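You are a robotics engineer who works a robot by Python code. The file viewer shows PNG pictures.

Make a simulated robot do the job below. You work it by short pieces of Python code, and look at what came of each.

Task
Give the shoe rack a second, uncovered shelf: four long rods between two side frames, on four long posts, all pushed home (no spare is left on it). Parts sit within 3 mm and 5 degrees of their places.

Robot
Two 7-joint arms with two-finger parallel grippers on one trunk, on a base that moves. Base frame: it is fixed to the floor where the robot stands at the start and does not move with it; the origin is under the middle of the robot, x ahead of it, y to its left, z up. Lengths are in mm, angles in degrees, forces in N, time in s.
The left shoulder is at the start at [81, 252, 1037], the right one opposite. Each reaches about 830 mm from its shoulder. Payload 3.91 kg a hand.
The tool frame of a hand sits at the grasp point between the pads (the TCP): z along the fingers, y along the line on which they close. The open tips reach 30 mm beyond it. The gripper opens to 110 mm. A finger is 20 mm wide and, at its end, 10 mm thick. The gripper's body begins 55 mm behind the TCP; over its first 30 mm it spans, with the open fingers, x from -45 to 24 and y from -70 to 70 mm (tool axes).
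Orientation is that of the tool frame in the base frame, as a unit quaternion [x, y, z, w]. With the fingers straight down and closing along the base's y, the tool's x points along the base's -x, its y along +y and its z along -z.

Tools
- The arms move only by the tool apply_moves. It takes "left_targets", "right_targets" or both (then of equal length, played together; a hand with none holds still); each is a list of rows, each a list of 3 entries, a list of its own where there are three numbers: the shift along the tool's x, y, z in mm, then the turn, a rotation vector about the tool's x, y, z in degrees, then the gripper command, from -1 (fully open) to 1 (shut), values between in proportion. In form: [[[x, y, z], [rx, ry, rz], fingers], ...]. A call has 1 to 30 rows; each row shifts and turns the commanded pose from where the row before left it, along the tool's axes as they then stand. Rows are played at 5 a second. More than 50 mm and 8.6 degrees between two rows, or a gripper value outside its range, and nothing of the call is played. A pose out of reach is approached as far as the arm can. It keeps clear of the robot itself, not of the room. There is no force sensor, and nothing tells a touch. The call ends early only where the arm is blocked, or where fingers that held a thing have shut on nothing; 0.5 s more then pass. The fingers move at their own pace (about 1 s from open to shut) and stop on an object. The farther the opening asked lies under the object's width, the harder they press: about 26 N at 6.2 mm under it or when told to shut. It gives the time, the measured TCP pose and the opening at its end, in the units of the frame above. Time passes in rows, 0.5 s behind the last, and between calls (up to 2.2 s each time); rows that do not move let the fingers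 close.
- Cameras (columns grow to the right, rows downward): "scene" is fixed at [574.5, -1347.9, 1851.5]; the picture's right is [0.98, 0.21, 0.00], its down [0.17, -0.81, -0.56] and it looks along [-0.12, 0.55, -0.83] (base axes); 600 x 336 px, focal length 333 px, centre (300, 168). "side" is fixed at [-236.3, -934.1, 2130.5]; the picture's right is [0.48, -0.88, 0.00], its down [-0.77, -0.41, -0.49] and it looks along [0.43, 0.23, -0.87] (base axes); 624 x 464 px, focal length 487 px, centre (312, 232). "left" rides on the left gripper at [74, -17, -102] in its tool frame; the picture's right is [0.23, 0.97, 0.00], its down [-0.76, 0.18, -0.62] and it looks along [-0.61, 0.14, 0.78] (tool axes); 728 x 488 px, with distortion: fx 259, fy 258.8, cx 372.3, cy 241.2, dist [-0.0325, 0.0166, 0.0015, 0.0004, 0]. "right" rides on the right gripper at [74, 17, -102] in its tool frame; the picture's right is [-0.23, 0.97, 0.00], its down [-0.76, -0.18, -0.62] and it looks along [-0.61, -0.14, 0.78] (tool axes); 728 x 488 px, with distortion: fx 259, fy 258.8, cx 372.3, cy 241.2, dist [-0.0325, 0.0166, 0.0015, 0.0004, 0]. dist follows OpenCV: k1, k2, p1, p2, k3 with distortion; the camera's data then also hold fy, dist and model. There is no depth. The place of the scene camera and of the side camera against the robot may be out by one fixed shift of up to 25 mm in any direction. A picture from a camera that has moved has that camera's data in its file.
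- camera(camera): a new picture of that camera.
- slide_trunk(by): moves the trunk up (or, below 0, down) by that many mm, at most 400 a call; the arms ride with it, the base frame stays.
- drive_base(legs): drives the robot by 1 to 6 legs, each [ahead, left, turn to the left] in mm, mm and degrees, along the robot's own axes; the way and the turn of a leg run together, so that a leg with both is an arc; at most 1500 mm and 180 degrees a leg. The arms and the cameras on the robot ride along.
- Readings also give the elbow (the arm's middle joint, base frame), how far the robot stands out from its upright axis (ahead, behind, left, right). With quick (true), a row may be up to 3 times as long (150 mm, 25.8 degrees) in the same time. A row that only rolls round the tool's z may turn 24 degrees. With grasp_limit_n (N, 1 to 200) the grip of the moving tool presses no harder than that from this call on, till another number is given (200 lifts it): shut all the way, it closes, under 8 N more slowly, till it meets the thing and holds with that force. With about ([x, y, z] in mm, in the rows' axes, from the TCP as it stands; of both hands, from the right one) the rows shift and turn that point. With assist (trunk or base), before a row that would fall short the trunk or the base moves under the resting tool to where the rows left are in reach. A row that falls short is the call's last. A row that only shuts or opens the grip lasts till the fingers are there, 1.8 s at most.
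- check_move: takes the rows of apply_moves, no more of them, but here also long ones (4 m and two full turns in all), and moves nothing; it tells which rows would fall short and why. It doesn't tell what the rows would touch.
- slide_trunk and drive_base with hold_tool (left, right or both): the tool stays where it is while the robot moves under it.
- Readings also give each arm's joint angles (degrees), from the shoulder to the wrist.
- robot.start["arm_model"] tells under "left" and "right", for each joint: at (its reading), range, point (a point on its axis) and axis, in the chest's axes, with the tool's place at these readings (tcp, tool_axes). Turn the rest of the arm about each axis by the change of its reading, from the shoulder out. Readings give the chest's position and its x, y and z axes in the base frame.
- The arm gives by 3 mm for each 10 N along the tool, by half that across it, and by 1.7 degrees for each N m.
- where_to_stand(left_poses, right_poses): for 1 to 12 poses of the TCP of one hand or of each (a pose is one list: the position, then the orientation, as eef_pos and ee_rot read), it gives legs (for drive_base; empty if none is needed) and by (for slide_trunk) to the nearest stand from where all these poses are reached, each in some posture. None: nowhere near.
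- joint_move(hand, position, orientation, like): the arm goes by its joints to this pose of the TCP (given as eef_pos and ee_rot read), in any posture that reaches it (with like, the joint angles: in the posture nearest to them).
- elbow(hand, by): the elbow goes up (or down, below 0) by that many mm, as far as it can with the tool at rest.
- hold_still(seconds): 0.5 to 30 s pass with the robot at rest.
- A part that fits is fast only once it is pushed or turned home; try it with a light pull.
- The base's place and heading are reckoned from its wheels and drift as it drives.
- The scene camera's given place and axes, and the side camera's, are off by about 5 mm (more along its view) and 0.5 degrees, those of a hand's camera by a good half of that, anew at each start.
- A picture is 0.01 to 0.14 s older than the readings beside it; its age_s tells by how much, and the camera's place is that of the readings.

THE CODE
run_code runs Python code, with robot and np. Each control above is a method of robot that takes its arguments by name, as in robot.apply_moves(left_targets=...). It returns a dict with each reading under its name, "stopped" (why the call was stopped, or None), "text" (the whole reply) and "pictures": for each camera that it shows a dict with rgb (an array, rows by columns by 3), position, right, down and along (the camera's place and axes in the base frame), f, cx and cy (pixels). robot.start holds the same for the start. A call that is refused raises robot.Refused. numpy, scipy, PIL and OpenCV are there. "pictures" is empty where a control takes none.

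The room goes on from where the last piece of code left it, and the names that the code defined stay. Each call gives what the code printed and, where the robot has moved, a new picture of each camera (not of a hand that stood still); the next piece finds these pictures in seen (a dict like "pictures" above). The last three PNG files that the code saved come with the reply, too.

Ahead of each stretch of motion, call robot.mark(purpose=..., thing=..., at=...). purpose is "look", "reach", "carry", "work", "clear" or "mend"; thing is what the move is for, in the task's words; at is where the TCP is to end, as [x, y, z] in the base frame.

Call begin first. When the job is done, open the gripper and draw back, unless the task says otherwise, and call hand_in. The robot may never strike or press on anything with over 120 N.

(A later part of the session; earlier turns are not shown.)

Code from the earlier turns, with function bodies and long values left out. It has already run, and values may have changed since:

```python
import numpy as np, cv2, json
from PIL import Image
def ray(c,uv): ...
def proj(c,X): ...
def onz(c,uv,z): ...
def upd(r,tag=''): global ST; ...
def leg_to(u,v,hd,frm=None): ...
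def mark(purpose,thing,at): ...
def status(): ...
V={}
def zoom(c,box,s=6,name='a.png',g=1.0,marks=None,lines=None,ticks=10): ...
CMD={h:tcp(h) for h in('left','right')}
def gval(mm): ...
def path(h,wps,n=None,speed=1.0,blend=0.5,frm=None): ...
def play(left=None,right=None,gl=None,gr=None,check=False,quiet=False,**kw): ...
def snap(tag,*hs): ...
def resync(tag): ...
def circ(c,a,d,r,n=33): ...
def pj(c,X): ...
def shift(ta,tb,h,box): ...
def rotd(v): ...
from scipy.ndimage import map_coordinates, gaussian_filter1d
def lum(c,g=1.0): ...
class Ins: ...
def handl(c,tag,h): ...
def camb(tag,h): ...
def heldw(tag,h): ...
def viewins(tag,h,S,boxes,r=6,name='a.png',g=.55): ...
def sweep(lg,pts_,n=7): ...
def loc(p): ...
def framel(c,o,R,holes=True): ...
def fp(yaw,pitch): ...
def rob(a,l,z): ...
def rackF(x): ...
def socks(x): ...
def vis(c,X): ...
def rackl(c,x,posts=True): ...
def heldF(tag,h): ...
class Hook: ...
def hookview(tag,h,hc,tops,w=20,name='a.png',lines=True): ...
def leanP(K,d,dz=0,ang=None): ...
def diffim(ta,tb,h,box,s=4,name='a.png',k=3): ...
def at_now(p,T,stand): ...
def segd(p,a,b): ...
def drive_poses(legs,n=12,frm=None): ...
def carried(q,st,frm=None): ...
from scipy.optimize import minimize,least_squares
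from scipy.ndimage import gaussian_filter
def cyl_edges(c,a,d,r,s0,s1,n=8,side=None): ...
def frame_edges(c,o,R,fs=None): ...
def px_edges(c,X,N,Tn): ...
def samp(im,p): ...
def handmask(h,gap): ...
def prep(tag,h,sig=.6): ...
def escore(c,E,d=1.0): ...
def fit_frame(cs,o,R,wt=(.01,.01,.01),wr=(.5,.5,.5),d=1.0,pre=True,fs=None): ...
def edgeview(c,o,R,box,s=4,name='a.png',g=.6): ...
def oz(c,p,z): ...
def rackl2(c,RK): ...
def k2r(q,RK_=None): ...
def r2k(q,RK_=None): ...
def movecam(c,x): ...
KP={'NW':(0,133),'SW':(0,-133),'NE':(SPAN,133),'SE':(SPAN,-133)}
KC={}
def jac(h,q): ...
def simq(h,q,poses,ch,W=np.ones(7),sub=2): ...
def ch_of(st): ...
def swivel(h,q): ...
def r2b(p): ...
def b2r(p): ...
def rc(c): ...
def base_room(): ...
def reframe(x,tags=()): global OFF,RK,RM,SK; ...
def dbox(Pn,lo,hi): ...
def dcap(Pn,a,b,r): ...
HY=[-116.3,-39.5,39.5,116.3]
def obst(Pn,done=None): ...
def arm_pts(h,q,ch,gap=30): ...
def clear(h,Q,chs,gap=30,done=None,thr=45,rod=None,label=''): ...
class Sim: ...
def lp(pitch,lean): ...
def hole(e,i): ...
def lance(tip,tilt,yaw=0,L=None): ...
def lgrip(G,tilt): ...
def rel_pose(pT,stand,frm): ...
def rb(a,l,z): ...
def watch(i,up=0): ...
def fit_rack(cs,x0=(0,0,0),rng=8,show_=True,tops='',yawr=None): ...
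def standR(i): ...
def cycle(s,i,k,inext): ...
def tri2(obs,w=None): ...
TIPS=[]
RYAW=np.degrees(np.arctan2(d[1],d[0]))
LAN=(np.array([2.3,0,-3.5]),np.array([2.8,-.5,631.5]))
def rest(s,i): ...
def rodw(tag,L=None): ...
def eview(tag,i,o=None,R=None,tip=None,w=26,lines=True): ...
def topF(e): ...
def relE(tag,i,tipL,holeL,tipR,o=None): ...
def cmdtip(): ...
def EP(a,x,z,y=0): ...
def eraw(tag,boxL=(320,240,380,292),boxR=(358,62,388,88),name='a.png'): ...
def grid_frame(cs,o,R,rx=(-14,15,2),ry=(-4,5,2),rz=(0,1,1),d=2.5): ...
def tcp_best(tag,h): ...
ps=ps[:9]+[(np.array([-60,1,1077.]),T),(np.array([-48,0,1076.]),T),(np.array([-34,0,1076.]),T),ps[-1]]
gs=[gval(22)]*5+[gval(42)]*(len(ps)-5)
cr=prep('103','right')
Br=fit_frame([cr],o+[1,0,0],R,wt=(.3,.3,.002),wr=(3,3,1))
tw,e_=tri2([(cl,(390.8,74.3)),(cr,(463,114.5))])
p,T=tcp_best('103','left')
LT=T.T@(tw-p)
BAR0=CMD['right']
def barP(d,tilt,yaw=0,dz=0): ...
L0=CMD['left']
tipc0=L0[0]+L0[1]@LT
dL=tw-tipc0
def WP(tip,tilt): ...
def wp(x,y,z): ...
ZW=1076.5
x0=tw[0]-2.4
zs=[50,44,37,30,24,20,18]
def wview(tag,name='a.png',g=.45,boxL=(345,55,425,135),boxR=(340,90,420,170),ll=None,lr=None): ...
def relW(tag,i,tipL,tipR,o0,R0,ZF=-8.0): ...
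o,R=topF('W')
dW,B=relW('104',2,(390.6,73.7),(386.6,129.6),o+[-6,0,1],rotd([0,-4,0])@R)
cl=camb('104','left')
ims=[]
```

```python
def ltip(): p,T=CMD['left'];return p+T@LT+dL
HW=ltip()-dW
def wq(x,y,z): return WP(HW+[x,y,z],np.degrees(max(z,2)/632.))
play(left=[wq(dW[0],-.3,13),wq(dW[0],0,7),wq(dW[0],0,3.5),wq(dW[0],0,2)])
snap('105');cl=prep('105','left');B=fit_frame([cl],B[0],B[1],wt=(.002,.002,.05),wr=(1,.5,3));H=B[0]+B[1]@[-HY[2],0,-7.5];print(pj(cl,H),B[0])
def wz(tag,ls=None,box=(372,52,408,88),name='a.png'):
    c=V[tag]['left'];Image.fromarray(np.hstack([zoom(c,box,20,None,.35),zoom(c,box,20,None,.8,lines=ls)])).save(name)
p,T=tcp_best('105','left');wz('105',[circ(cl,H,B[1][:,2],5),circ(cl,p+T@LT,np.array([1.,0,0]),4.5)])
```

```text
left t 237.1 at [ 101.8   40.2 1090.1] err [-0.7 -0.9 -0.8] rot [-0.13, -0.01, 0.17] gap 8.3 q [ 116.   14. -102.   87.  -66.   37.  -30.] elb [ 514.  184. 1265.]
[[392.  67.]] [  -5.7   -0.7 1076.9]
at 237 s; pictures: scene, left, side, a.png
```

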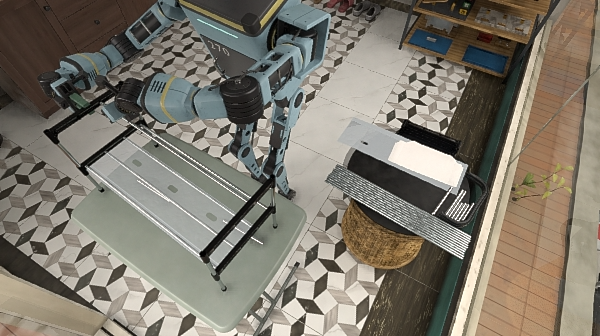

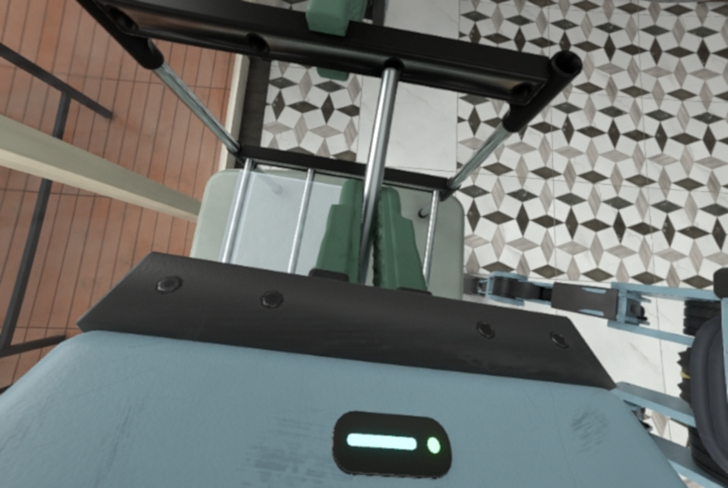

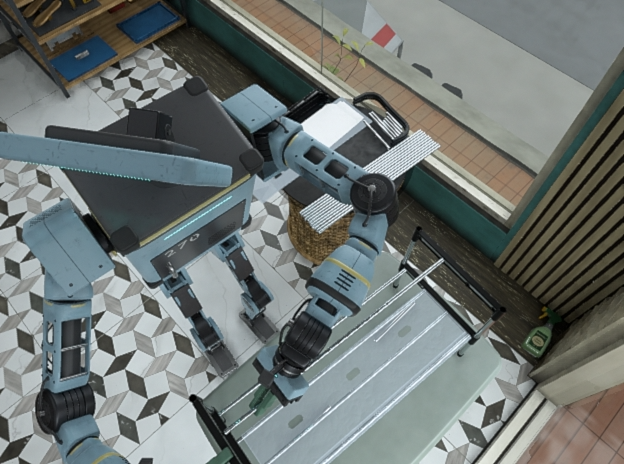

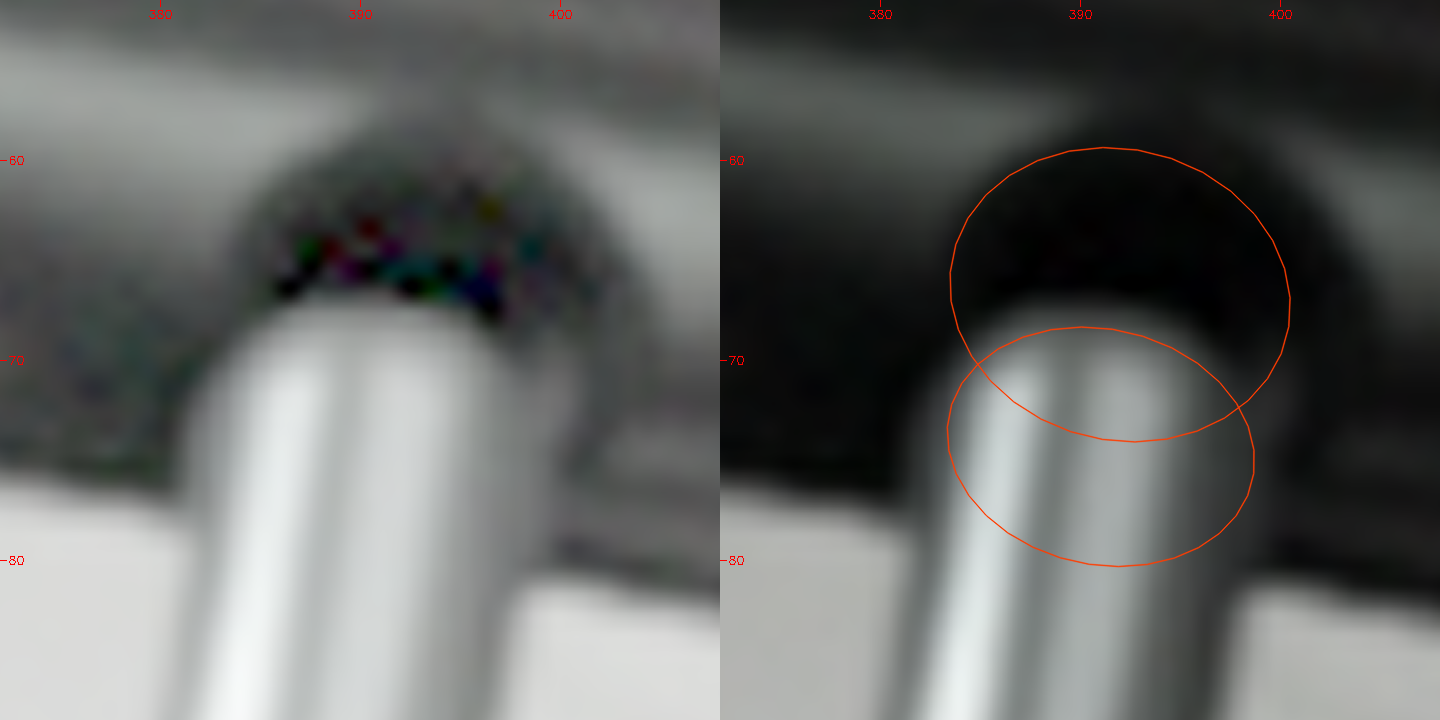

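```python
def facerect(c,H,R,w=12,h0=-25,h1=12,st=.1):
    ys=np.arange(-w,w+1e-6,st);zs=np.arange(h1,h0-1e-6,-st);sg=np.sign(R[1,0])
    X=H+ys[None,:,None]*R[:,0]*sg+zs[:,None,None]*R[:,1];U=pj(c,X.reshape(-1,3)).reshape(len(zs),len(ys),2)
    return map_coordinates(lum(c),[U[...,1]-.5,U[...,0]-.5],order=3,mode='nearest').clip(0,1),ys,zs
def rectview(c,H,R,name='a.png',g=.4):
    im,ys,zs=facerect(c,H,R,st=.05);o=np.dstack([(255*im**g).astype(np.uint8)]*3).copy()
    for y in(-5,0,5): X=int((y-ys[0])/.05);cv2.line(o,(X,0),(X,o.shape[0]),(255,60,0),1)
    cv2.circle(o,(int(-ys[0]/.05),int(zs[0]/.05)),106,(255,60,0),1)
    o=np.hstack([np.dstack([(255*np.clip(im*3,0,1)**.5).astype(np.uint8)]*3),o])
    if name: Image.fromarray(o).save(name)
    return o
rectview(cl,H,B[1])
im,ys,zs=facerect(cl,H,B[1])
for z0,z1 in((6,5),(5,4),(4,3),(3,2),(2,1),(1,0),(-14,-18),(-18,-24)):
    pr_=im[(zs<=z0)&(zs>=z1)].mean(0);g_=gaussian_filter1d(pr_,3,order=1)
    if z0>-5: l=ys[np.where(ys<0,g_,1).argmin()];r_=ys[np.where(ys>0,g_,-1).argmax()]
    else: l=ys[np.where(ys<-3,g_,1).argmin()];r_=ys[np.where(ys>3,g_,-1).argmax()]
    print(z0,round(l,1),round(r_,1),'mid',round((l+r_)/2,2))
print('cam Y - hole Y',cl['position']-H)
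```

```text
6 -2.2 4.1 mid 0.95
5 -3.5 5.6 mid 1.05
4 -4.1 6.2 mid 1.05
3 -4.6 6.9 mid 1.15
2 -5.0 7.4 mid 1.2
1 -5.2 7.6 mid 1.2
-14 -5.9 5.1 mid -0.4
-18 -3.0 5.2 mid 1.1
cam Y - hole Y [119.9   2.8 135.2]
at 237 s; pictures: a.png
```

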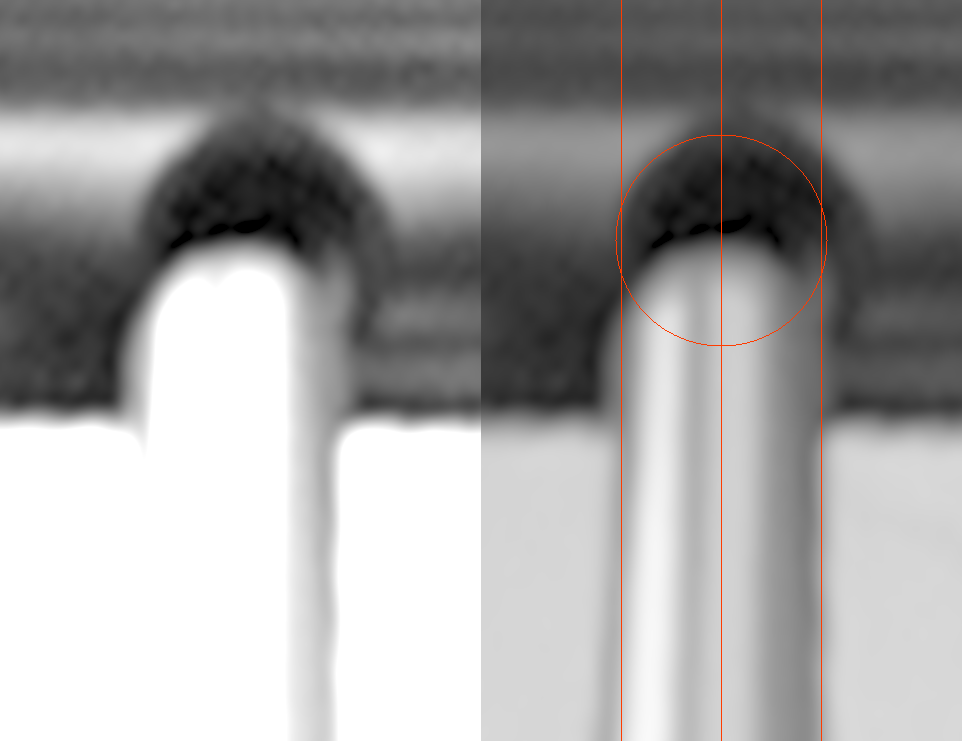

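```python
HW=ltip()-np.array([7.0,-1.2,1.7])
play(left=[wq(5.8,0,1.6),wq(4.5,0,1.5)])
ZF=-6.8
def lookW(tag,i,B,dy=0):
    snap(tag);cl=prep(tag,'left');B=fit_frame([cl],B[0],B[1],wt=(.002,.002,.05),wr=(1,.5,3));H=B[0]+B[1]@[-HY[i]-dy,0,ZF];rectview(cl,H,B[1])
    im,ys,zs=facerect(cl,H,B[1]);o=[]
    for z0,z1 in((6,5),(5,4),(4,3),(3,2),(2,1),(1,0),(-11,-14),(-14,-18)):
        pr_=im[(zs<=z0)&(zs>=z1)].mean(0);g_=gaussian_filter1d(pr_,3,order=1)
        if z0>-5: l=ys[np.where(ys<0,g_,1).argmin()];r_=ys[np.where(ys>0,g_,-1).argmax()]
        else: l=ys[np.where(ys<-3.5,g_,1).argmin()];r_=ys[np.where(ys>3.5,g_,-1).argmax()]
        o.append((z0,round(float(l+r_)/2,2),round(float(r_-l),1)))
    print(o,'cam',cl['position']-H,'H',H);return B
B=lookW('106',2,B)
```

```text
left t 237.9 at [  99.3   40.4 1091.4] err [-0.7 -2.   0.7] rot [-0.13, -0.01, 0.17] gap 8.3 q [ 116.   13. -102.   87.  -66.   37.  -30.] elb [ 515.  183. 1266.]
[(6, 1.75, 5.9), (5, 1.85, 7.7), (4, 1.8, 9.8), (3, 1.7, 10.6), (2, 1.75, 11.7), (1, 1.75, 12.3), (-11, 1.1, 10.8), (-14, 1.0, 11.0)] cam [117.8   4.  134.8] H [   1.4   37.  1078.2]
at 238 s; pictures: scene, side, a.png
```

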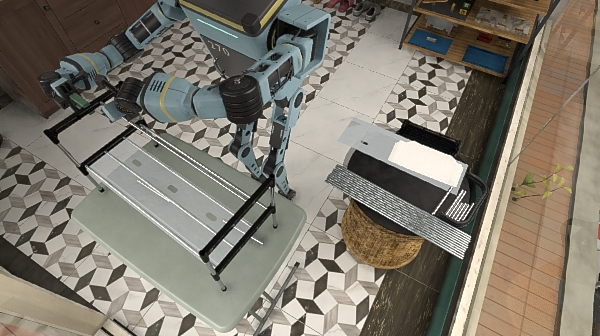

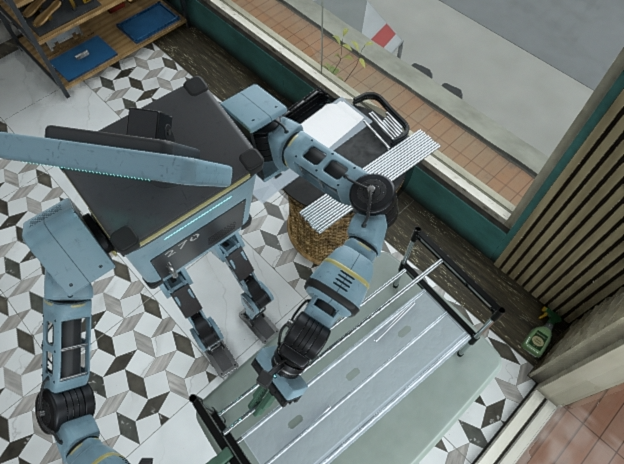

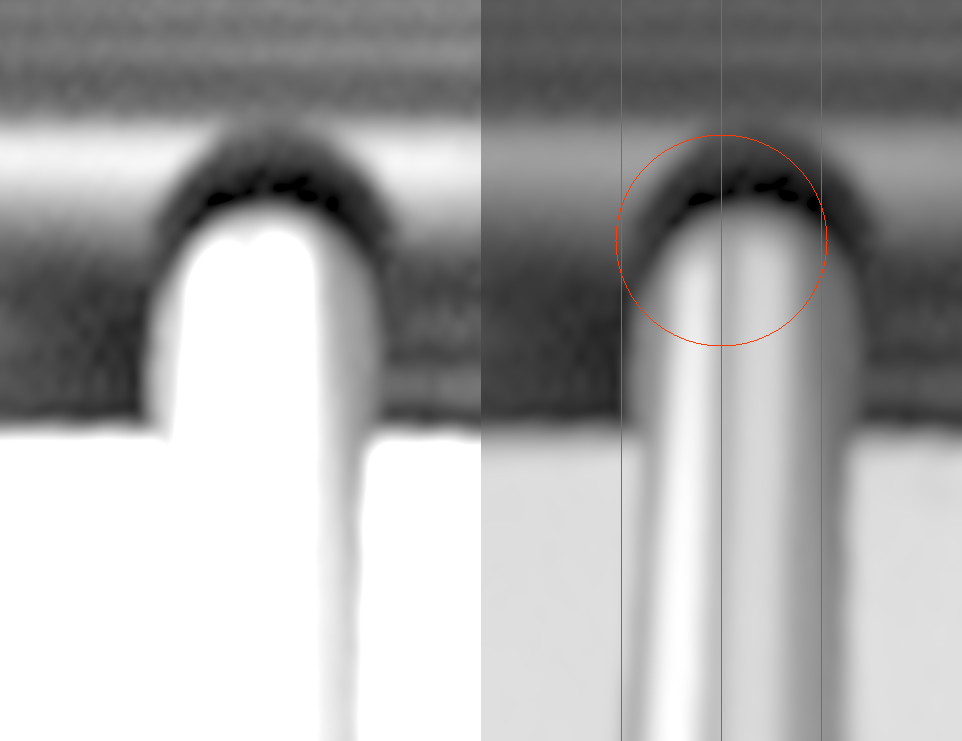

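```python
HW=HW+[0,.5,0]
FEED=[(2.2,1.4),(.4,1.3),(-.5,1.0),(-.9,.3),(-1.2,-.4),(-1.6,-.9),(-2.5,-.8),(-4,-.4)]
play(left=[wq(x,0,z) for x,z in FEED])
B0=B;B=lookW('107',2,B);print(B[0]-B0[0],tcp_best('107','left')[0]-tcp_best('106','left')[0],tcp_best('107','right')[0]-tcp_best('106','right')[0])
print(shift('106','107','left',(420,40,590,135)));wz('107',box=(362,55,418,111))
```

```text
left t 239.9 at [  90.1   41.9 1088.4] err [-1.4 -1.  -0.4] rot [-0.13, -0.17, 0.09] gap 8.3 q [ 116.   12. -102.   86.  -66.   37.  -29.] elb [ 503.  185. 1266.]
[(6, 2.65, 5.5), (5, 2.4, 7.8), (4, 2.6, 9.8), (3, 2.6, 11.0), (2, 2.55, 11.9), (1, -1.8, 3.8), (-11, 2.15, 11.3), (-14, 2.15, 11.3)] cam [108.5   5.4 133.1] H [   1.7   37.1 1078. ]
[ 0.1  0.1 -0.4] [-8.6  1.5 -1.9] [ 0.   0.2 -0.3]
[-0.11, 10.53]
at 240 s; pictures: scene, left, side
```

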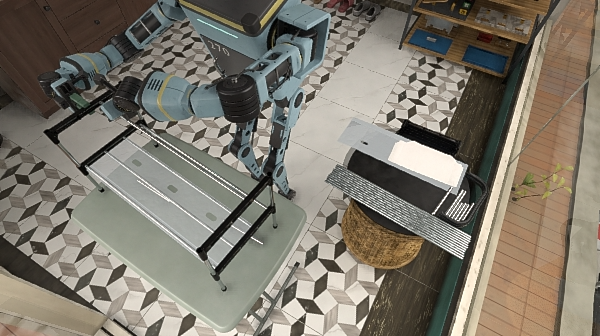

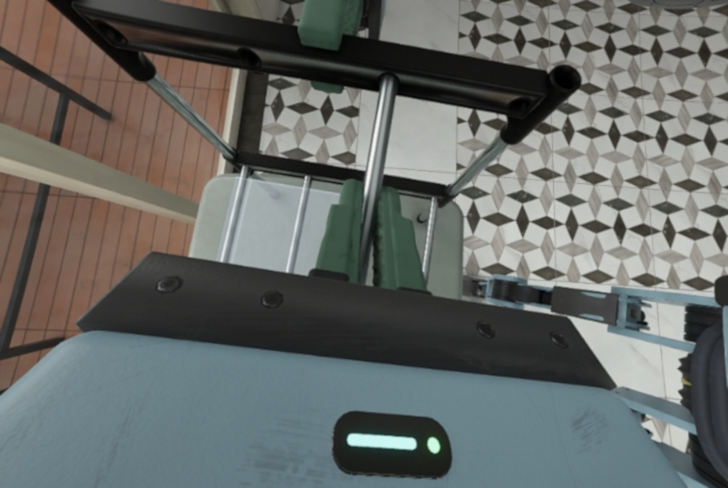

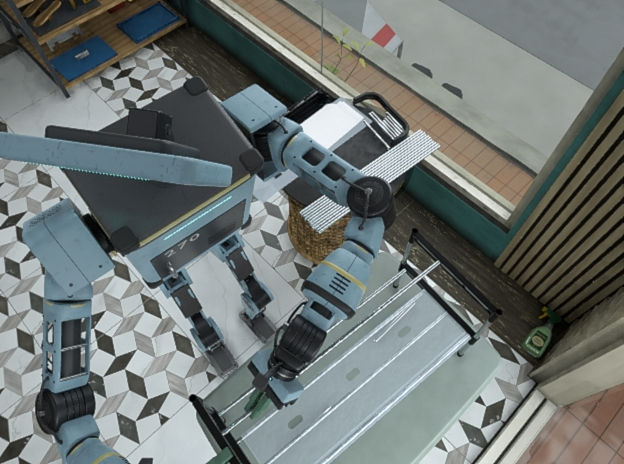

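```python
play(left=[wq(-5,0,-.3),wq(-6,0,-.3),wq(-7,0,-.3),wq(-7.5,0,-.3)],right=[barP(5.5,3,dz=.3),barP(4.7,2,dz=.2),barP(4,1,dz=.1),barP(3.5,.5)])
snap('108')
def engW(tag,B):
    cl=prep(tag,'left');B=fit_frame([cl],grid_frame([cl],B[0],B[1],(-8,9,2),(0,1,1)),topF('W')[1],wt=(.002,.002,.5),wr=(1,.5,3));p,T=tcp_best(tag,'left');o_,d_=cl['position'],B[0]-cl['position'];pr,Tr=tcp_best(tag,'right')
    print(tag,'frame',B[0],'tip',p+T@LT,'engaged',round((B[0][0]-ZF)-(p+T@LT)[0]+.85*((p+T@LT)[2]-B[0][2]),1),'by readings',round((pr+Tr[:,2]*32.2-p-T@LT)[0],1));return B
for t in('106','107','108'): B=engW(t,B)
Image.fromarray(np.hstack([zoom(V['88']['side'],(390,215,520,345),5,None,.8),zoom(robot.camera(camera='side')['pictures']['side'],(390,215,520,345),5,None,.8)])).save('a.png')
```

```text
left t 241.0 at [  87.8   40.8 1088.7] err [-0.2 -2.1 -0.2] rot [-0.04, -0.27, -0.06] gap 8.3 q [ 116.   11. -102.   85.  -66.   37.  -29.] elb [ 502.  182. 1265.]
right t 241.0 at [ -29.3   -0.3 1075.8] err [ 0.7 -0.3  0. ] rot [-0.28, 0.2, 0.1] gap 21.0 q [ 58.  39. -25.  73. 135. -82.  12.] elb [-243.  303. 1033.]
106 frame [  -5.    -1.8 1076.5] tip [   4.1   38.6 1077.7] engaged -1.3 by readings -2.2
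107 frame [  -4.9   -0.4 1076. ] tip [  -4.5   40.2 1075.5] engaged 5.9 by readings 6.5
108 frame [  -3.5   -1.4 1076.4] tip [  -7.    39.4 1075. ] engaged 9.2 by readings 9.8
at 241 s; pictures: scene, right, side, a.png
```

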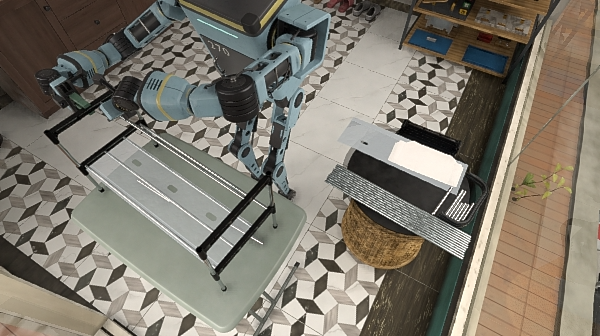

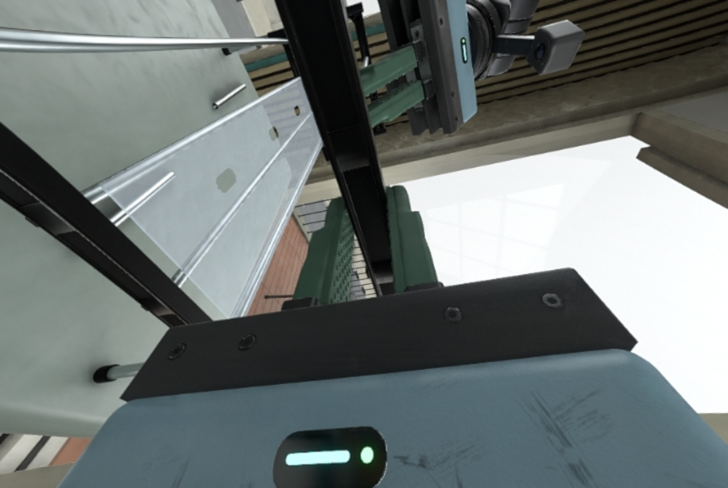

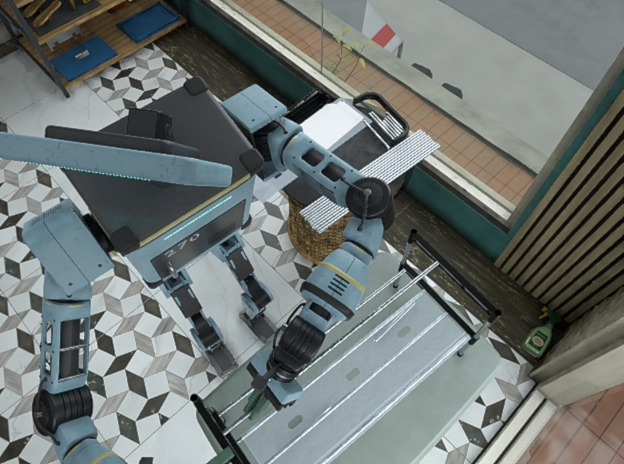

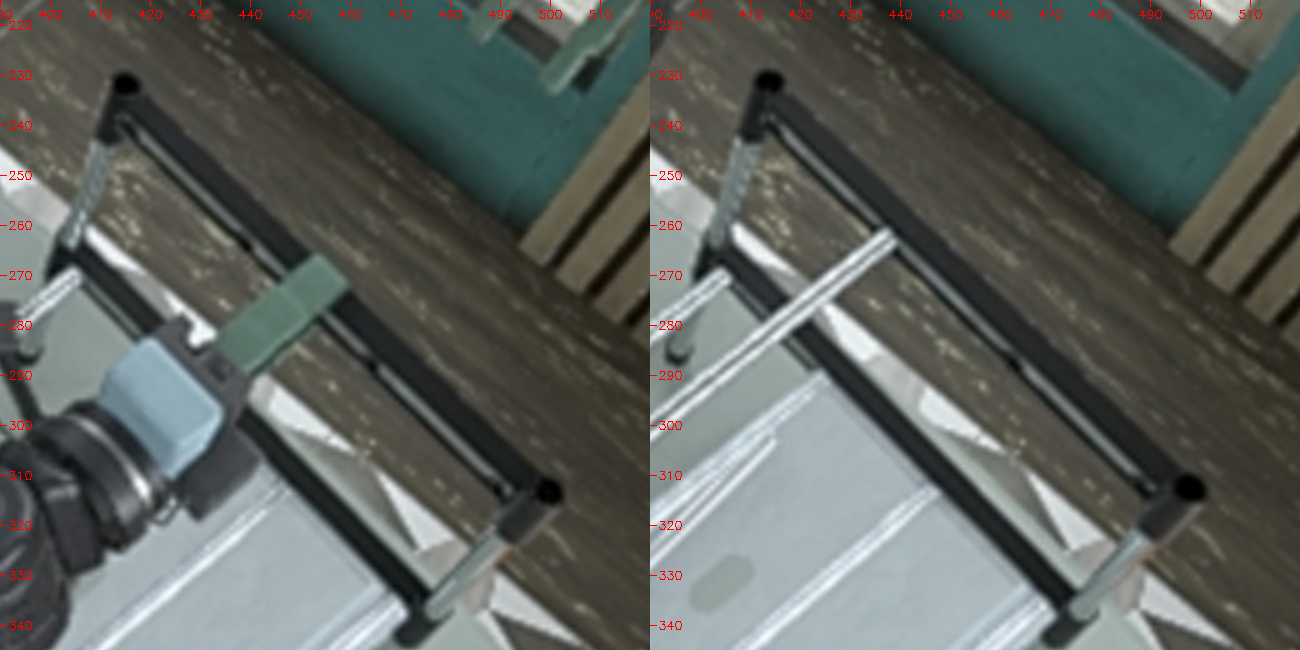

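```python
snap('108f','scene','side')
def patchshift(a,b,u,w=7,rng=7):
    u=np.round(u).astype(int);A_=a[u[1]-w:u[1]+w+1,u[0]-w:u[0]+w+1]
    def f(s_):
        yy,xx=np.mgrid[u[1]-w:u[1]+w+1,u[0]-w:u[0]+w+1];B_=map_coordinates(b,[yy+s_[1],xx+s_[0]],order=1,mode='nearest');return ((A_-B_)**2).mean()
    s0=min((f((i,j)),(i,j)) for i in range(-rng,rng+1) for j in range(-rng,rng+1))[1]
    return minimize(f,np.array(s0,float),method='Nelder-Mead',options=dict(initial_simplex=np.array(s0)+np.array([[0,0],[.5,0],[0,.5]]),xatol=.01,fatol=1e-9)).x
def darkim(c,t): return gaussian_filter(np.clip(lum(c),0,t),.6)
def fixedcheck(tag,ref='88'):
    out={}
    for n,thr in(('scene',.3),('side',.25)):
        a,b=darkim(V[ref][n],thr),darkim(V[tag][n],thr);c=KC[n];o=[]
        for lv,z in(('top',1080),('low',900),('foot',757)):
            for k,xy in KP.items():
                X=np.array([*xy,z],float);u=proj(c,[X])[0]
                if u[0]<10 or u[1]<10 or u[0]>a.shape[1]-10 or u[1]>a.shape[0]-10: continue
                J=np.stack([proj(c,[X+e])[0]-u for e in np.eye(3)[:2]],1);d=np.linalg.solve(J,patchshift(a,b,u,5 if lv=='foot' else 7));o.append('%s%s(%.1f,%.1f)'%(lv,k,*d))
        print(n,' '.join(o))
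fixedcheck('108f')
```

```text
scene topNW(-7.2,-1.4) topSW(-7.3,0.3) topNE(-2.7,4.4) topSE(-2.0,2.9) lowNW(-2.0,-0.1) lowSW(-1.6,0.2) lowNE(-1.3,0.0) lowSE(-2.0,0.9) footNW(-0.1,0.6) footSW(0.1,0.0) footNE(-0.0,0.0) footSE(-0.0,-0.0)
side topNW(-6.8,0.5) topNE(-1.9,3.3) topSE(-1.3,2.9) lowNW(-7.9,16.9) lowNE(-1.7,0.4) lowSE(-1.6,1.1) footNW(-2.6,-5.4) footNE(4.7,-2.3) footSE(0.0,-0.0)
at 241 s; pictures: none, as the robot has not moved
```

```python
DONE=[2];STS=(295,785,-60);CH_LO=(59.6,1071,32.3);CH_HI=(20,1223,17)
TIPS0=[t.copy() for t in TIPS]
def back_paths(inext):
    pl,Tl=CMD['left'];pr,Tr=CMD['right']
    L_=[(pl,Tl)]+path('left',[(pl+[25,5,50],Tl),rel_pose(watch(inext,85),standR(inext),base_room())],speed=.75)
    up_=(np.array([-55,base_room()[1]-490,1200.]),fp(0,0))
    R_=[(pr,Tr),(pr,Tr)]+path('right',[(pr-[42,0,0],Tr),up_],n=len(L_)-2,blend=.4)
    return L_,R_
def standoff(k,dz=0): T=fp(RYAW,0);return (TIPS0[k]-T@np.array([3.5,0,-5])+[-85,0,50+dz],T)
L_,R_=back_paths(1)
s=Sim();s.move('left',None,poses=L_);s.move('right',None,poses=R_,gap=40);s.drive(STS);s.move('right',[standoff(1,147)],'down');s.trunk(CH_LO)
so=standoff(1);s.move('right',[(so[0]+[35,0,-50],so[1]),(so[0]+[85,0,-50],so[1])],'grip');s.rod['right']=LAN;s.move('right',[(so[0]+[70,-20,0],so[1])]);s.trunk(CH_HI)
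s.move('right',[rel_pose(lance(hole('E',1)+[-40,0,65],10),standR(1),s.base)],'raise',gap=10);rest(s,1)
```

```text
left 18 q [137, 61, -100, 84, -59, 94, -65] sw 78 lim [] min|q6| 37 dq 4 {'rod2:finger': (7, 0), 'rod2:scam': (16, 0)}
 right 18 q [60, 50, -19, 90, 141, -77, 28] sw 42 lim [] min|q6| 77 dq 2 {'W:finger': (6, 0), 'rod2:finger': (29, 0)}
drive left 12 q [137, 61, -100, 84, -59, 94, -65] sw 78 lim [] min|q6| 94 dq 0 {}
drive right 12 q [60, 50, -19, 90, 141, -77, 28] sw 42 lim [] min|q6| 77 dq 0 {'W:fore': (6, 8)}
down right 14 q [13, 4, -32, 83, 114, -31, -27] sw 14 lim [] min|q6| 29 dq 10 {}
trunk left 10 q [150, 68, -93, 93, -61, 97, -59] sw 59 lim [] min|q6| 94 dq 2 {}
trunk right 10 q [21, 5, -32, 89, 111, -30, -26] sw 18 lim [] min|q6| 30 dq 1 {}
grip right 4 q [31, -10, -27, 62, 116, -36, -42] sw 7 lim [] min|q6| 32 dq 10 {'rods:finger': (8, 2), 'stool:finger': (39, 3)}
 right 3 q [31, -2, -34, 78, 110, -28, -25] sw 17 lim [] min|q6| 28 dq 8 {'rods:finger': (-4, 0), 'rods:ROD': (3, 0), 'stool:finger': (45, 0), 'stool:ROD': (13, 0)}
trunk left 10 q [137, 62, -100, 85, -59, 94, -64] sw 78 lim [] min|q6| 94 dq 2 {}
trunk right 10 q [22, -3, -33, 71, 114, -30, -28] sw 11 lim [] min|q6| 28 dq 1 {'rods:finger': (16, 0), 'rods:ROD': (40, 0)}
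raise right 15 q [76, 50, -28, 88, 135, -79, 37] sw 43 lim [] min|q6| 23 dq 13 {}
drive left 12 q [137, 62, -100, 85, -59, 94, -64] sw 78 lim [] min|q6| 94 dq 0 {}
drive right 12 q [76, 50, -28, 88, 135, -79, 37] sw 43 lim [] min|q6| 79 dq 0 {}
watch left 3 q [130, 66, -103, 92, -63, 84, -66] sw 83 lim [] min|q6| 84 dq 5 {'rod2:finger': (28, 2)}
pre right 3 q [79, 47, -33, 93, 129, -75, 42] sw 46 lim [] min|q6| 75 dq 3 {'E:ROD': (-9, 2)}
ins right 4 q [60, 45, -30, 93, 133, -69, 25] sw 48 lim [] min|q6| 69 dq 7 {'E:ROD': (-15, 3), 'W:finger': (23, 3), 'W:body': (36, 3), 'W:ROD': (40, 3)}
lgrip left 13 q [120, 19, -100, 92, -62, 35, -30] sw 110 lim [] min|q6| 35 dq 5 {}
bar right 5 q [44, 49, -22, 96, 140, -71, 13] sw 50 lim [] min|q6| 71 dq 6 {'W:finger': (3, 4), 'rod2:finger': (27, 4)}
lower left 3 q [119, 15, -104, 90, -65, 35, -28] sw 114 lim [] min|q6| 35 dq 2 {'rod2:finger': (41, 2), 'rod2:body': (28, 2)}
at 241 s; pictures: none, as the robot has not moved
```

```python
def back_paths(inext):
    pl,Tl=CMD['left'];pr,Tr=barP(0,0)
    L_=[(pl,Tl)]*2+path('left',[(pl+[25,5,50],Tl),rel_pose(watch(inext,85),standR(inext),base_room())],speed=.75)
    up_=(np.array([-50,base_room()[1]-495,1250.]),fp(0,10))
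    R_=[CMD['right']]*2+[barP(1.5,0),(pr,Tr),(pr,Tr),(pr,Tr)]+path('right',[(pr-[42,0,0],Tr),up_],n=len(L_)-6,blend=.4,frm=(pr,Tr))
    return L_,R_,[1]*4+[gval(42)]*5+[gval(30)]*(len(R_)-9)
def watch(i,up=0):
    T=lp(110,5);return (hole('E',i)+[-62,0,190+up]-T@np.array([74,-17,-102.]),T)
L_,R_,gs=back_paths(1);gs=[1]*4+[gval(42) if p_[2]<1100 else gval(30) for p_,_ in R_[4:]]
s=Sim();s.move('left',None,poses=L_);s.move('right',None,poses=R_,gap=40);s.drive(STS)
mark('clear','first long rod and west side frame',R_[-1][0])
play(left=L_,right=R_,gl=[gval(30)]*6+[gval(50)]*(len(L_)-6),gr=gs)
snap('109','left','right','scene','side');fixedcheck('109')
```

```text
left 20 q [138, 62, -101, 82, -61, 96, -66] sw 77 lim [] min|q6| 37 dq 4 {'rod2:finger': (7, 0), 'rod2:scam': (16, 1)}
 right 20 q [74, 51, -25, 89, 135, -81, 38] sw 41 lim [] min|q6| 81 dq 3 {'W:finger': (6, 0), 'rod2:finger': (29, 0)}
drive left 12 q [138, 62, -101, 82, -61, 96, -66] sw 77 lim [] min|q6| 96 dq 0 {}
drive right 12 q [74, 51, -25, 89, 135, -81, 38] sw 41 lim [] min|q6| 81 dq 0 {}
left t 245.9 at [ 601.7   53.1 1227.7] err [-0.1  0.9 -0.4] rot [-0.24, -0.03, 0.12] gap 50.2 q [ 137.   61. -101.   82.  -61.   95.  -67.] elb [ 739.  351. 1306.]
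right t 245.9 at [ -50.1   47.4 1249.4] err [-0.1  0.6 -0.6] rot [-0.08, -0.09, -0.47] gap 30.3 q [ 73.  51. -24.  89. 135. -80.  38.] elb [-295.  301. 1119.]
scene topNW(-2.7,-0.4) topSW(-3.2,0.1) topNE(0.9,1.0) topSE(0.5,0.8) lowNW(-1.5,0.2) lowSW(-1.3,0.2) lowNE(-0.8,-0.0) lowSE(-1.3,0.5) footNW(-0.2,0.4) footSW(0.1,-0.0) footNE(0.0,-0.0) footSE(0.0,-0.0)
side topNW(-3.9,0.5) topNE(2.1,0.8) topSE(0.9,0.6) lowNW(-3.3,1.6) lowNE(-0.7,0.3) lowSE(-0.9,0.7) footNW(-2.8,1.8) footNE(4.7,-2.4) footSE(0.0,-0.0)
at 246 s; pictures: scene, right, left, side
```

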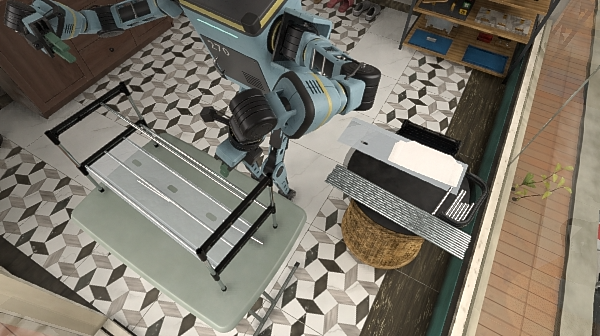

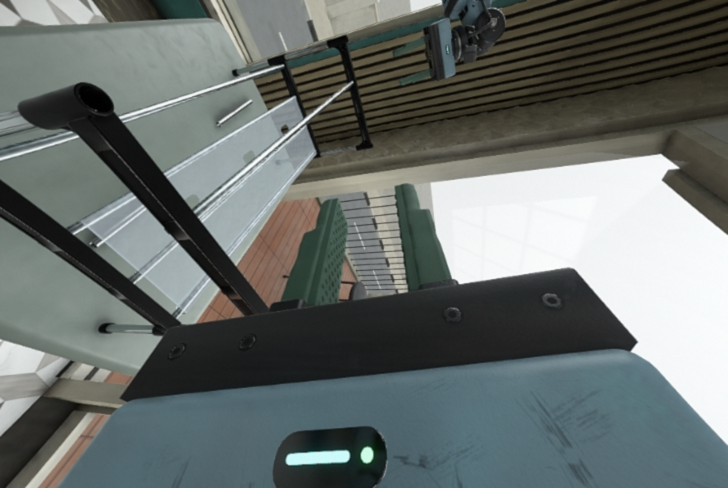

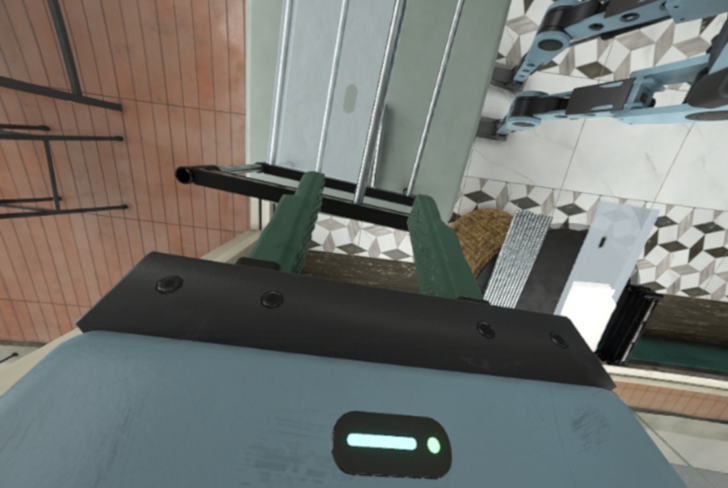

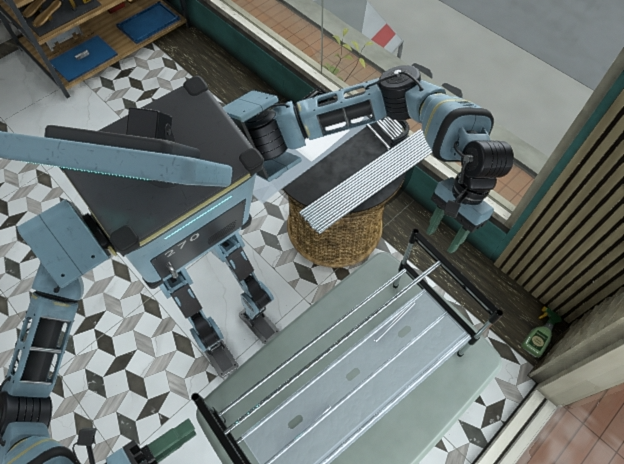

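```python
so=standoff(1);mark('reach','second long rod',so[0]+[85,0,-50])
r=upd(robot.drive_base(legs=[leg_to(*STS)]));resync('110');status()
cl=camb('110','left');u,v=pj(cl,TIPS0[4])[0].astype(int);zoom(cl,(u-45,v-45,u+45,v+45),9,'a.png',.8,marks=proj(cl,np.array(TIPS0)))
s=Sim();s.move('right',[standoff(1,147)],'down')
```

```text
t 248.3 base [296.9 786.6 -59.4] trunk [-472.0, 43.0] out [548.0, 280.0, 596.0, 578.0]
left [ 879.   558.6 1227.7] z [-0.252, -0.246, -0.936] x [-0.825, -0.451, 0.34] gap 50.2 q [ 137.   61. -101.   82.  -61.   95.  -67.] elb [ 849.  888. 1307.]
right [ 316.1  229.7 1250.1] z [0.857, 0.486, -0.173] x [-0.494, 0.869, -0.002] gap 30.3 q [ 73.  51. -24.  89. 135. -81.  38.] elb [ -21.  332. 1118.]
down right 14 q [12, 4, -31, 83, 114, -32, -26] sw 13 lim [] min|q6| 26 dq 12 {}
at 248 s; pictures: scene, right, left, side, a.png
```

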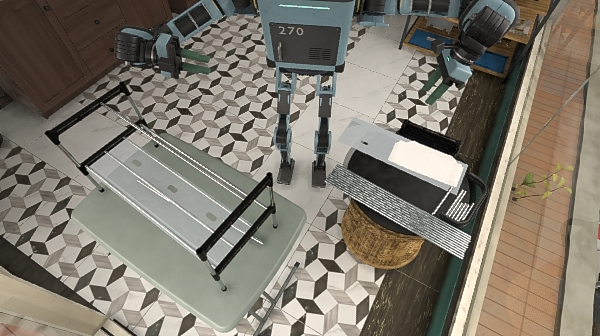

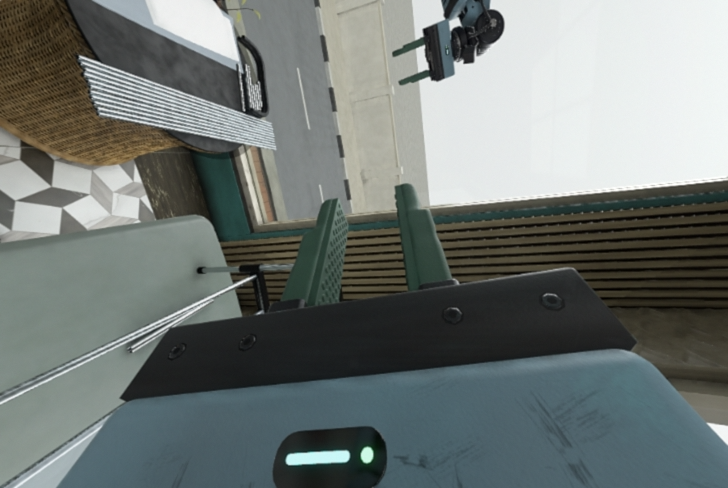

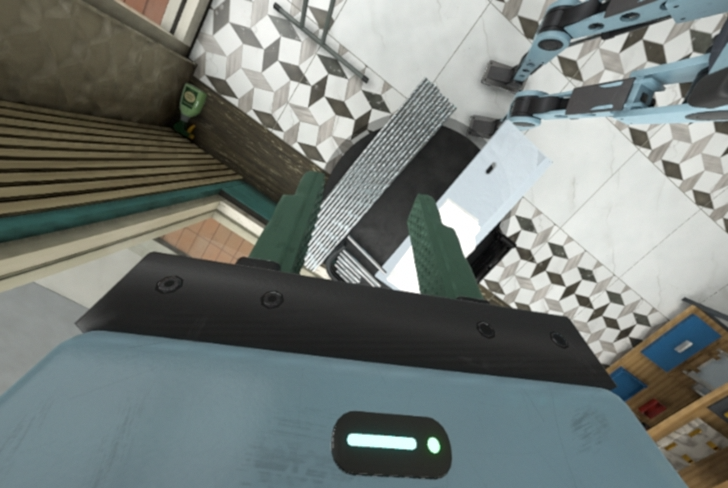

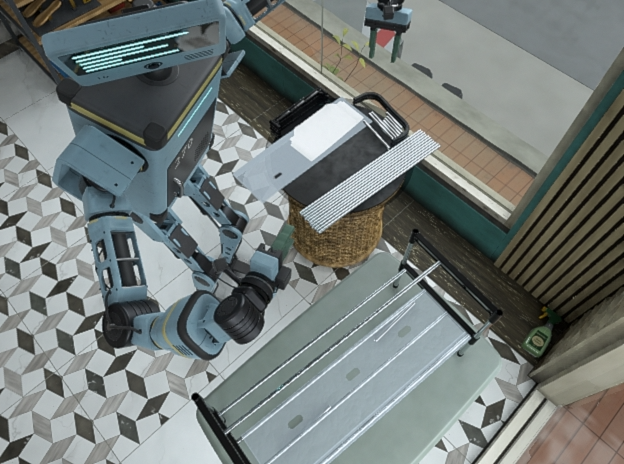

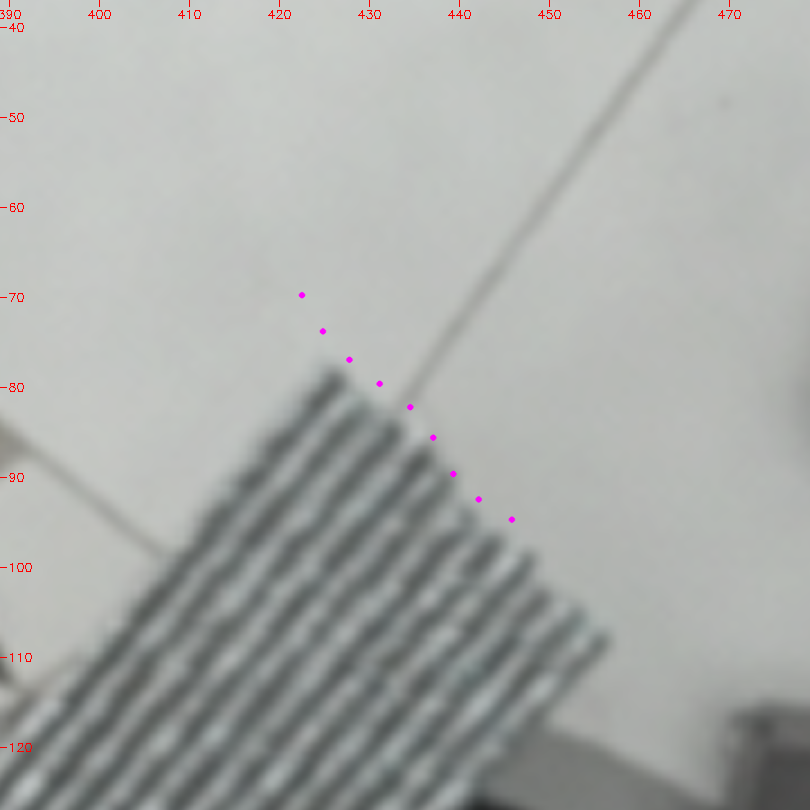

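```python
tipg=onz(cl,(425.8,78.3),585.5);print(tipg)
def standoff2(tip,dz=0,yaw=None): T=fp(RYAW+.6 if yaw is None else yaw,0);return (tip-T@np.array([3.0,0,-5])+[-80,0,45+dz],T)
play(right=path('right',[standoff2(tipg,147)],speed=.8),gr=gval(30))
r=upd(robot.slide_trunk(by=-147));resync('111');status()
def blobs(c,box,thr=.13):
    from scipy import ndimage as ni
    x0,y0,x1,y1=box;m=gaussian_filter(lum(c),.6)[y0:y1,x0:x1]<thr;m=ni.binary_opening(m,np.ones((5,5)));lb,n=ni.label(m);o=[]
    for k in range(1,n+1):
        yy,xx=np.nonzero(lb==k);o.append((round(xx.mean()+x0+.5,1),round(yy.mean()+y0+.5,1),len(xx)))
    return sorted(o,key=lambda a:-a[1])
def tipview(tag,tip):
    cl,cr=camb(tag,'left'),camb(tag,'right');u,v=pj(cl,tip)[0].astype(int);a=zoom(cl,(u-20,v-20,u+20,v+20),12,None,.8,marks=pj(cl,tip));u,v=pj(cr,tip)[0].astype(int);b=zoom(cr,(u-30,v-40,u+30,v+20),8,None,.8,marks=pj(cr,tip))
    far=tip+fp(RYAW+.6,0)[:,2]*635;u,v=pj(cr,far)[0].astype(int);c_=zoom(cr,(u-20,v-20,u+20,v+20),12,None,1.2,marks=pj(cr,far));Image.fromarray(np.hstack([a,b,c_])).save('a.png')
tipview('111',tipg);zoom(V['110']['right'],(255,120,295,160),12,'b.png',.9);
```

```text
[619.5 501.2 585.5]
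right t 252.3 at [543.9 495.8 777.1] err [-0.6 -2.5 -0.4] rot [0.11, 0.03, 0.23] gap 30.3 q [ 13.   2. -31.  80. 113. -33. -28.] elb [ 99. 630. 883.]
t 254.6 base [296.9 786.8 -59.4] trunk [-325.0, 190.0] out [549.0, 312.0, 610.0, 323.0]
left [ 879.4  558.  1081.4] z [-0.253, -0.247, -0.935] x [-0.825, -0.451, 0.342] gap 50.2 q [119.  62. -49.  91. -75. 113. -55.] elb [ 881.  846. 1070.]
right [543.5 498.9 629.1] z [1.0, 0.025, 0.002] x [-0.025, 1.0, -0.003] gap 30.3 q [ 22.   3. -32.  87. 111. -31. -27.] elb [ 91. 623. 732.]
at 255 s; pictures: scene, right, left, side, a.png, b.png
```

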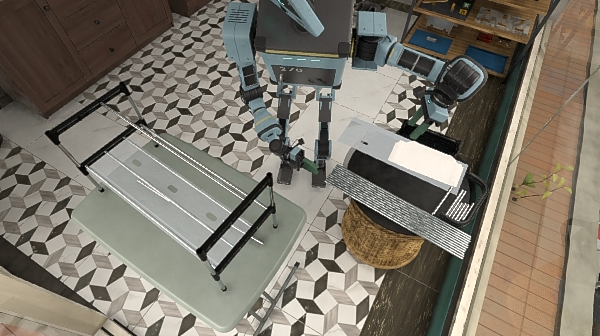

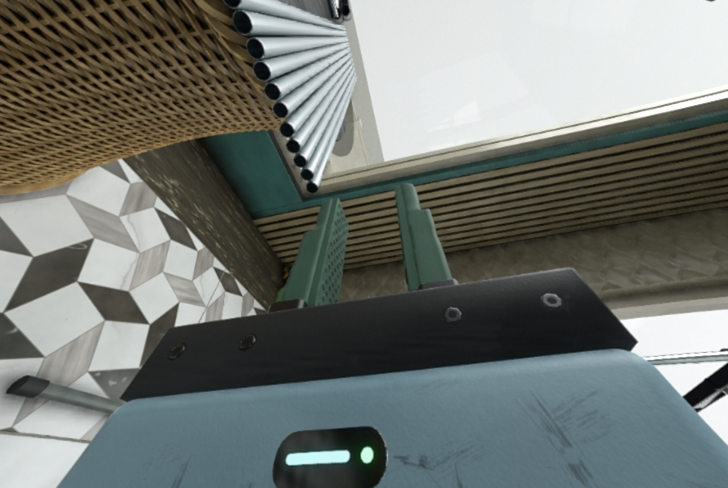

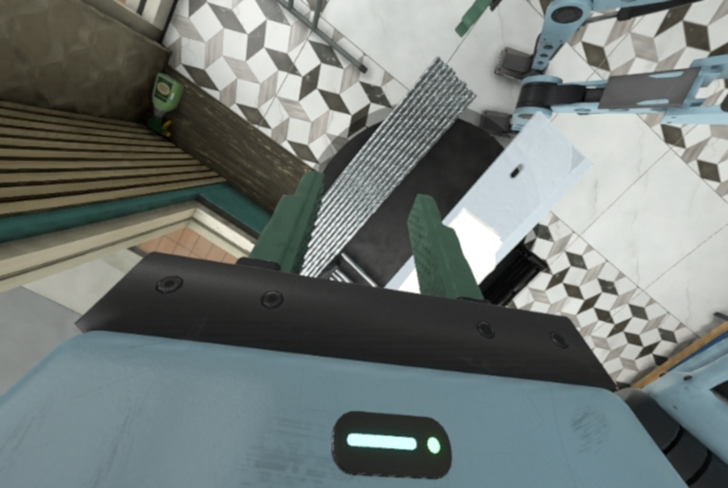

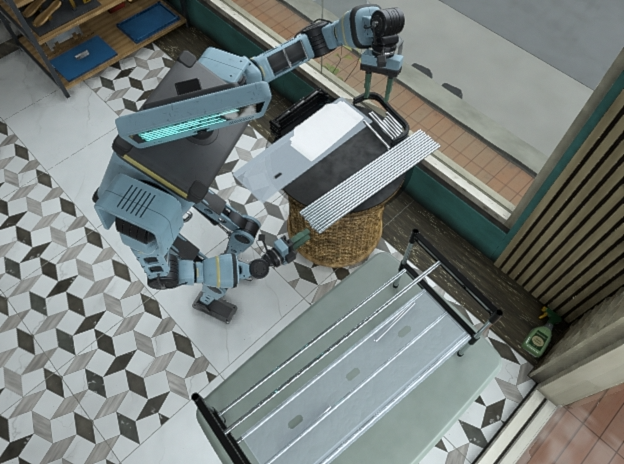

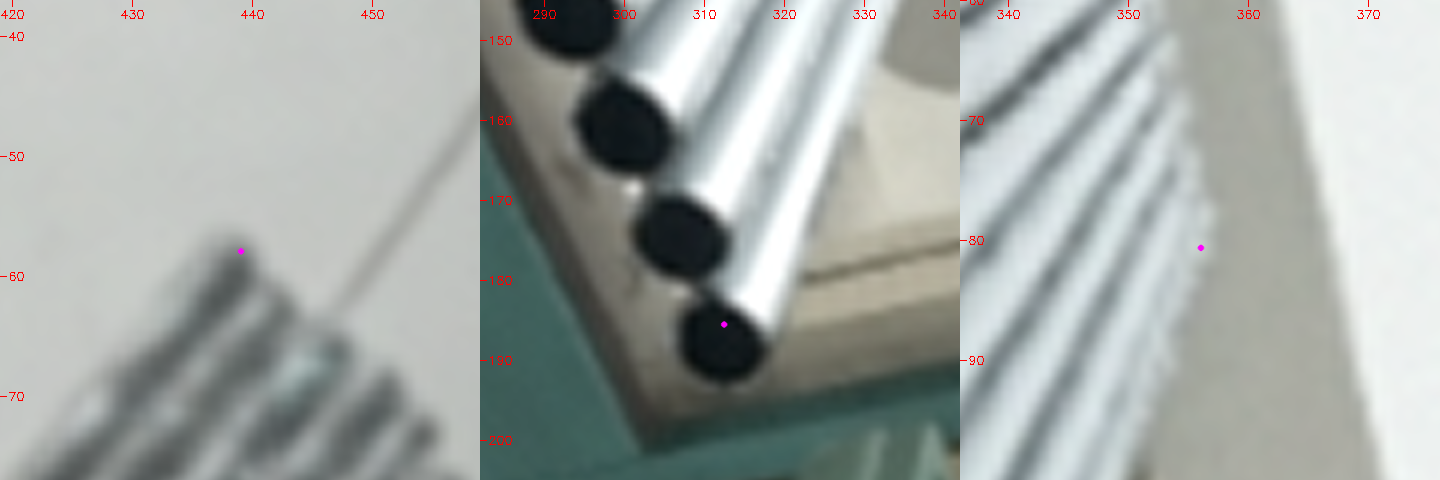

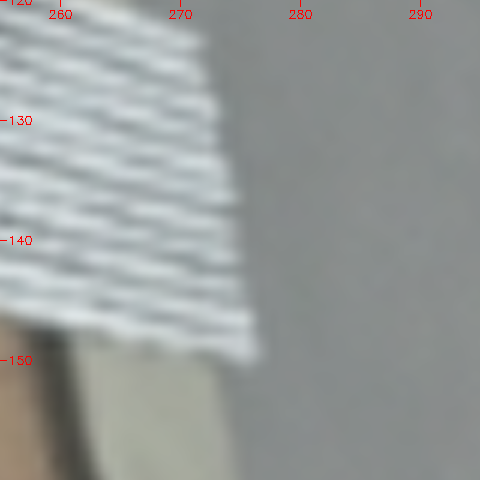

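```python
def pickpose(tag,uL,uR,tagf,uf):
    t,e_=tri2([(camb(tag,'right'),uR),(camb(tag,'left'),uL)],[10,1]);f_=onz(camb(tagf,'right'),uf,585.5);yaw=np.degrees(np.arctan2(f_[1]-t[1],f_[0]-t[0]));print(t,e_,f_,yaw,pj(camb(tag,'right'),f_))
    T=fp(yaw,0);return t,(t-T@np.array([3.5,0,-5]),T)
tip,g=pickpose('111',(438.6,57.6),(312.2,187.6),'110',(276,149.7))
play(right=path('right',[(g[0]-g[1][:,2]*50,g[1]),g],speed=.35))
snap('112');cr=camb('112','right');p,Tt=tcp_best('112','right');print('tip in tool',Tt.T@(tip-p))
zoom(cr,(310,150,440,270),6,'a.png',.8,marks=proj(cr,np.array([p+Tt@[2.3,0,-3.5]])));
```

```text
[619.4 499.8 584.7] [0.02, 0.21] [1252.5  518.1  585.5] 1.6554384757940777 [[355.7  79.2]]
right t 256.6 at [623.5 494.7 584.9] err [-1.  -1.7  0.2] rot [0.29, 0.02, -0.42] gap 30.3 q [ 33. -10. -29.  60. 120. -36. -44.] elb [189. 602. 733.]
tip in tool [ 4.7  0.2 -4.6]
at 257 s; pictures: scene, right, side, a.png
```

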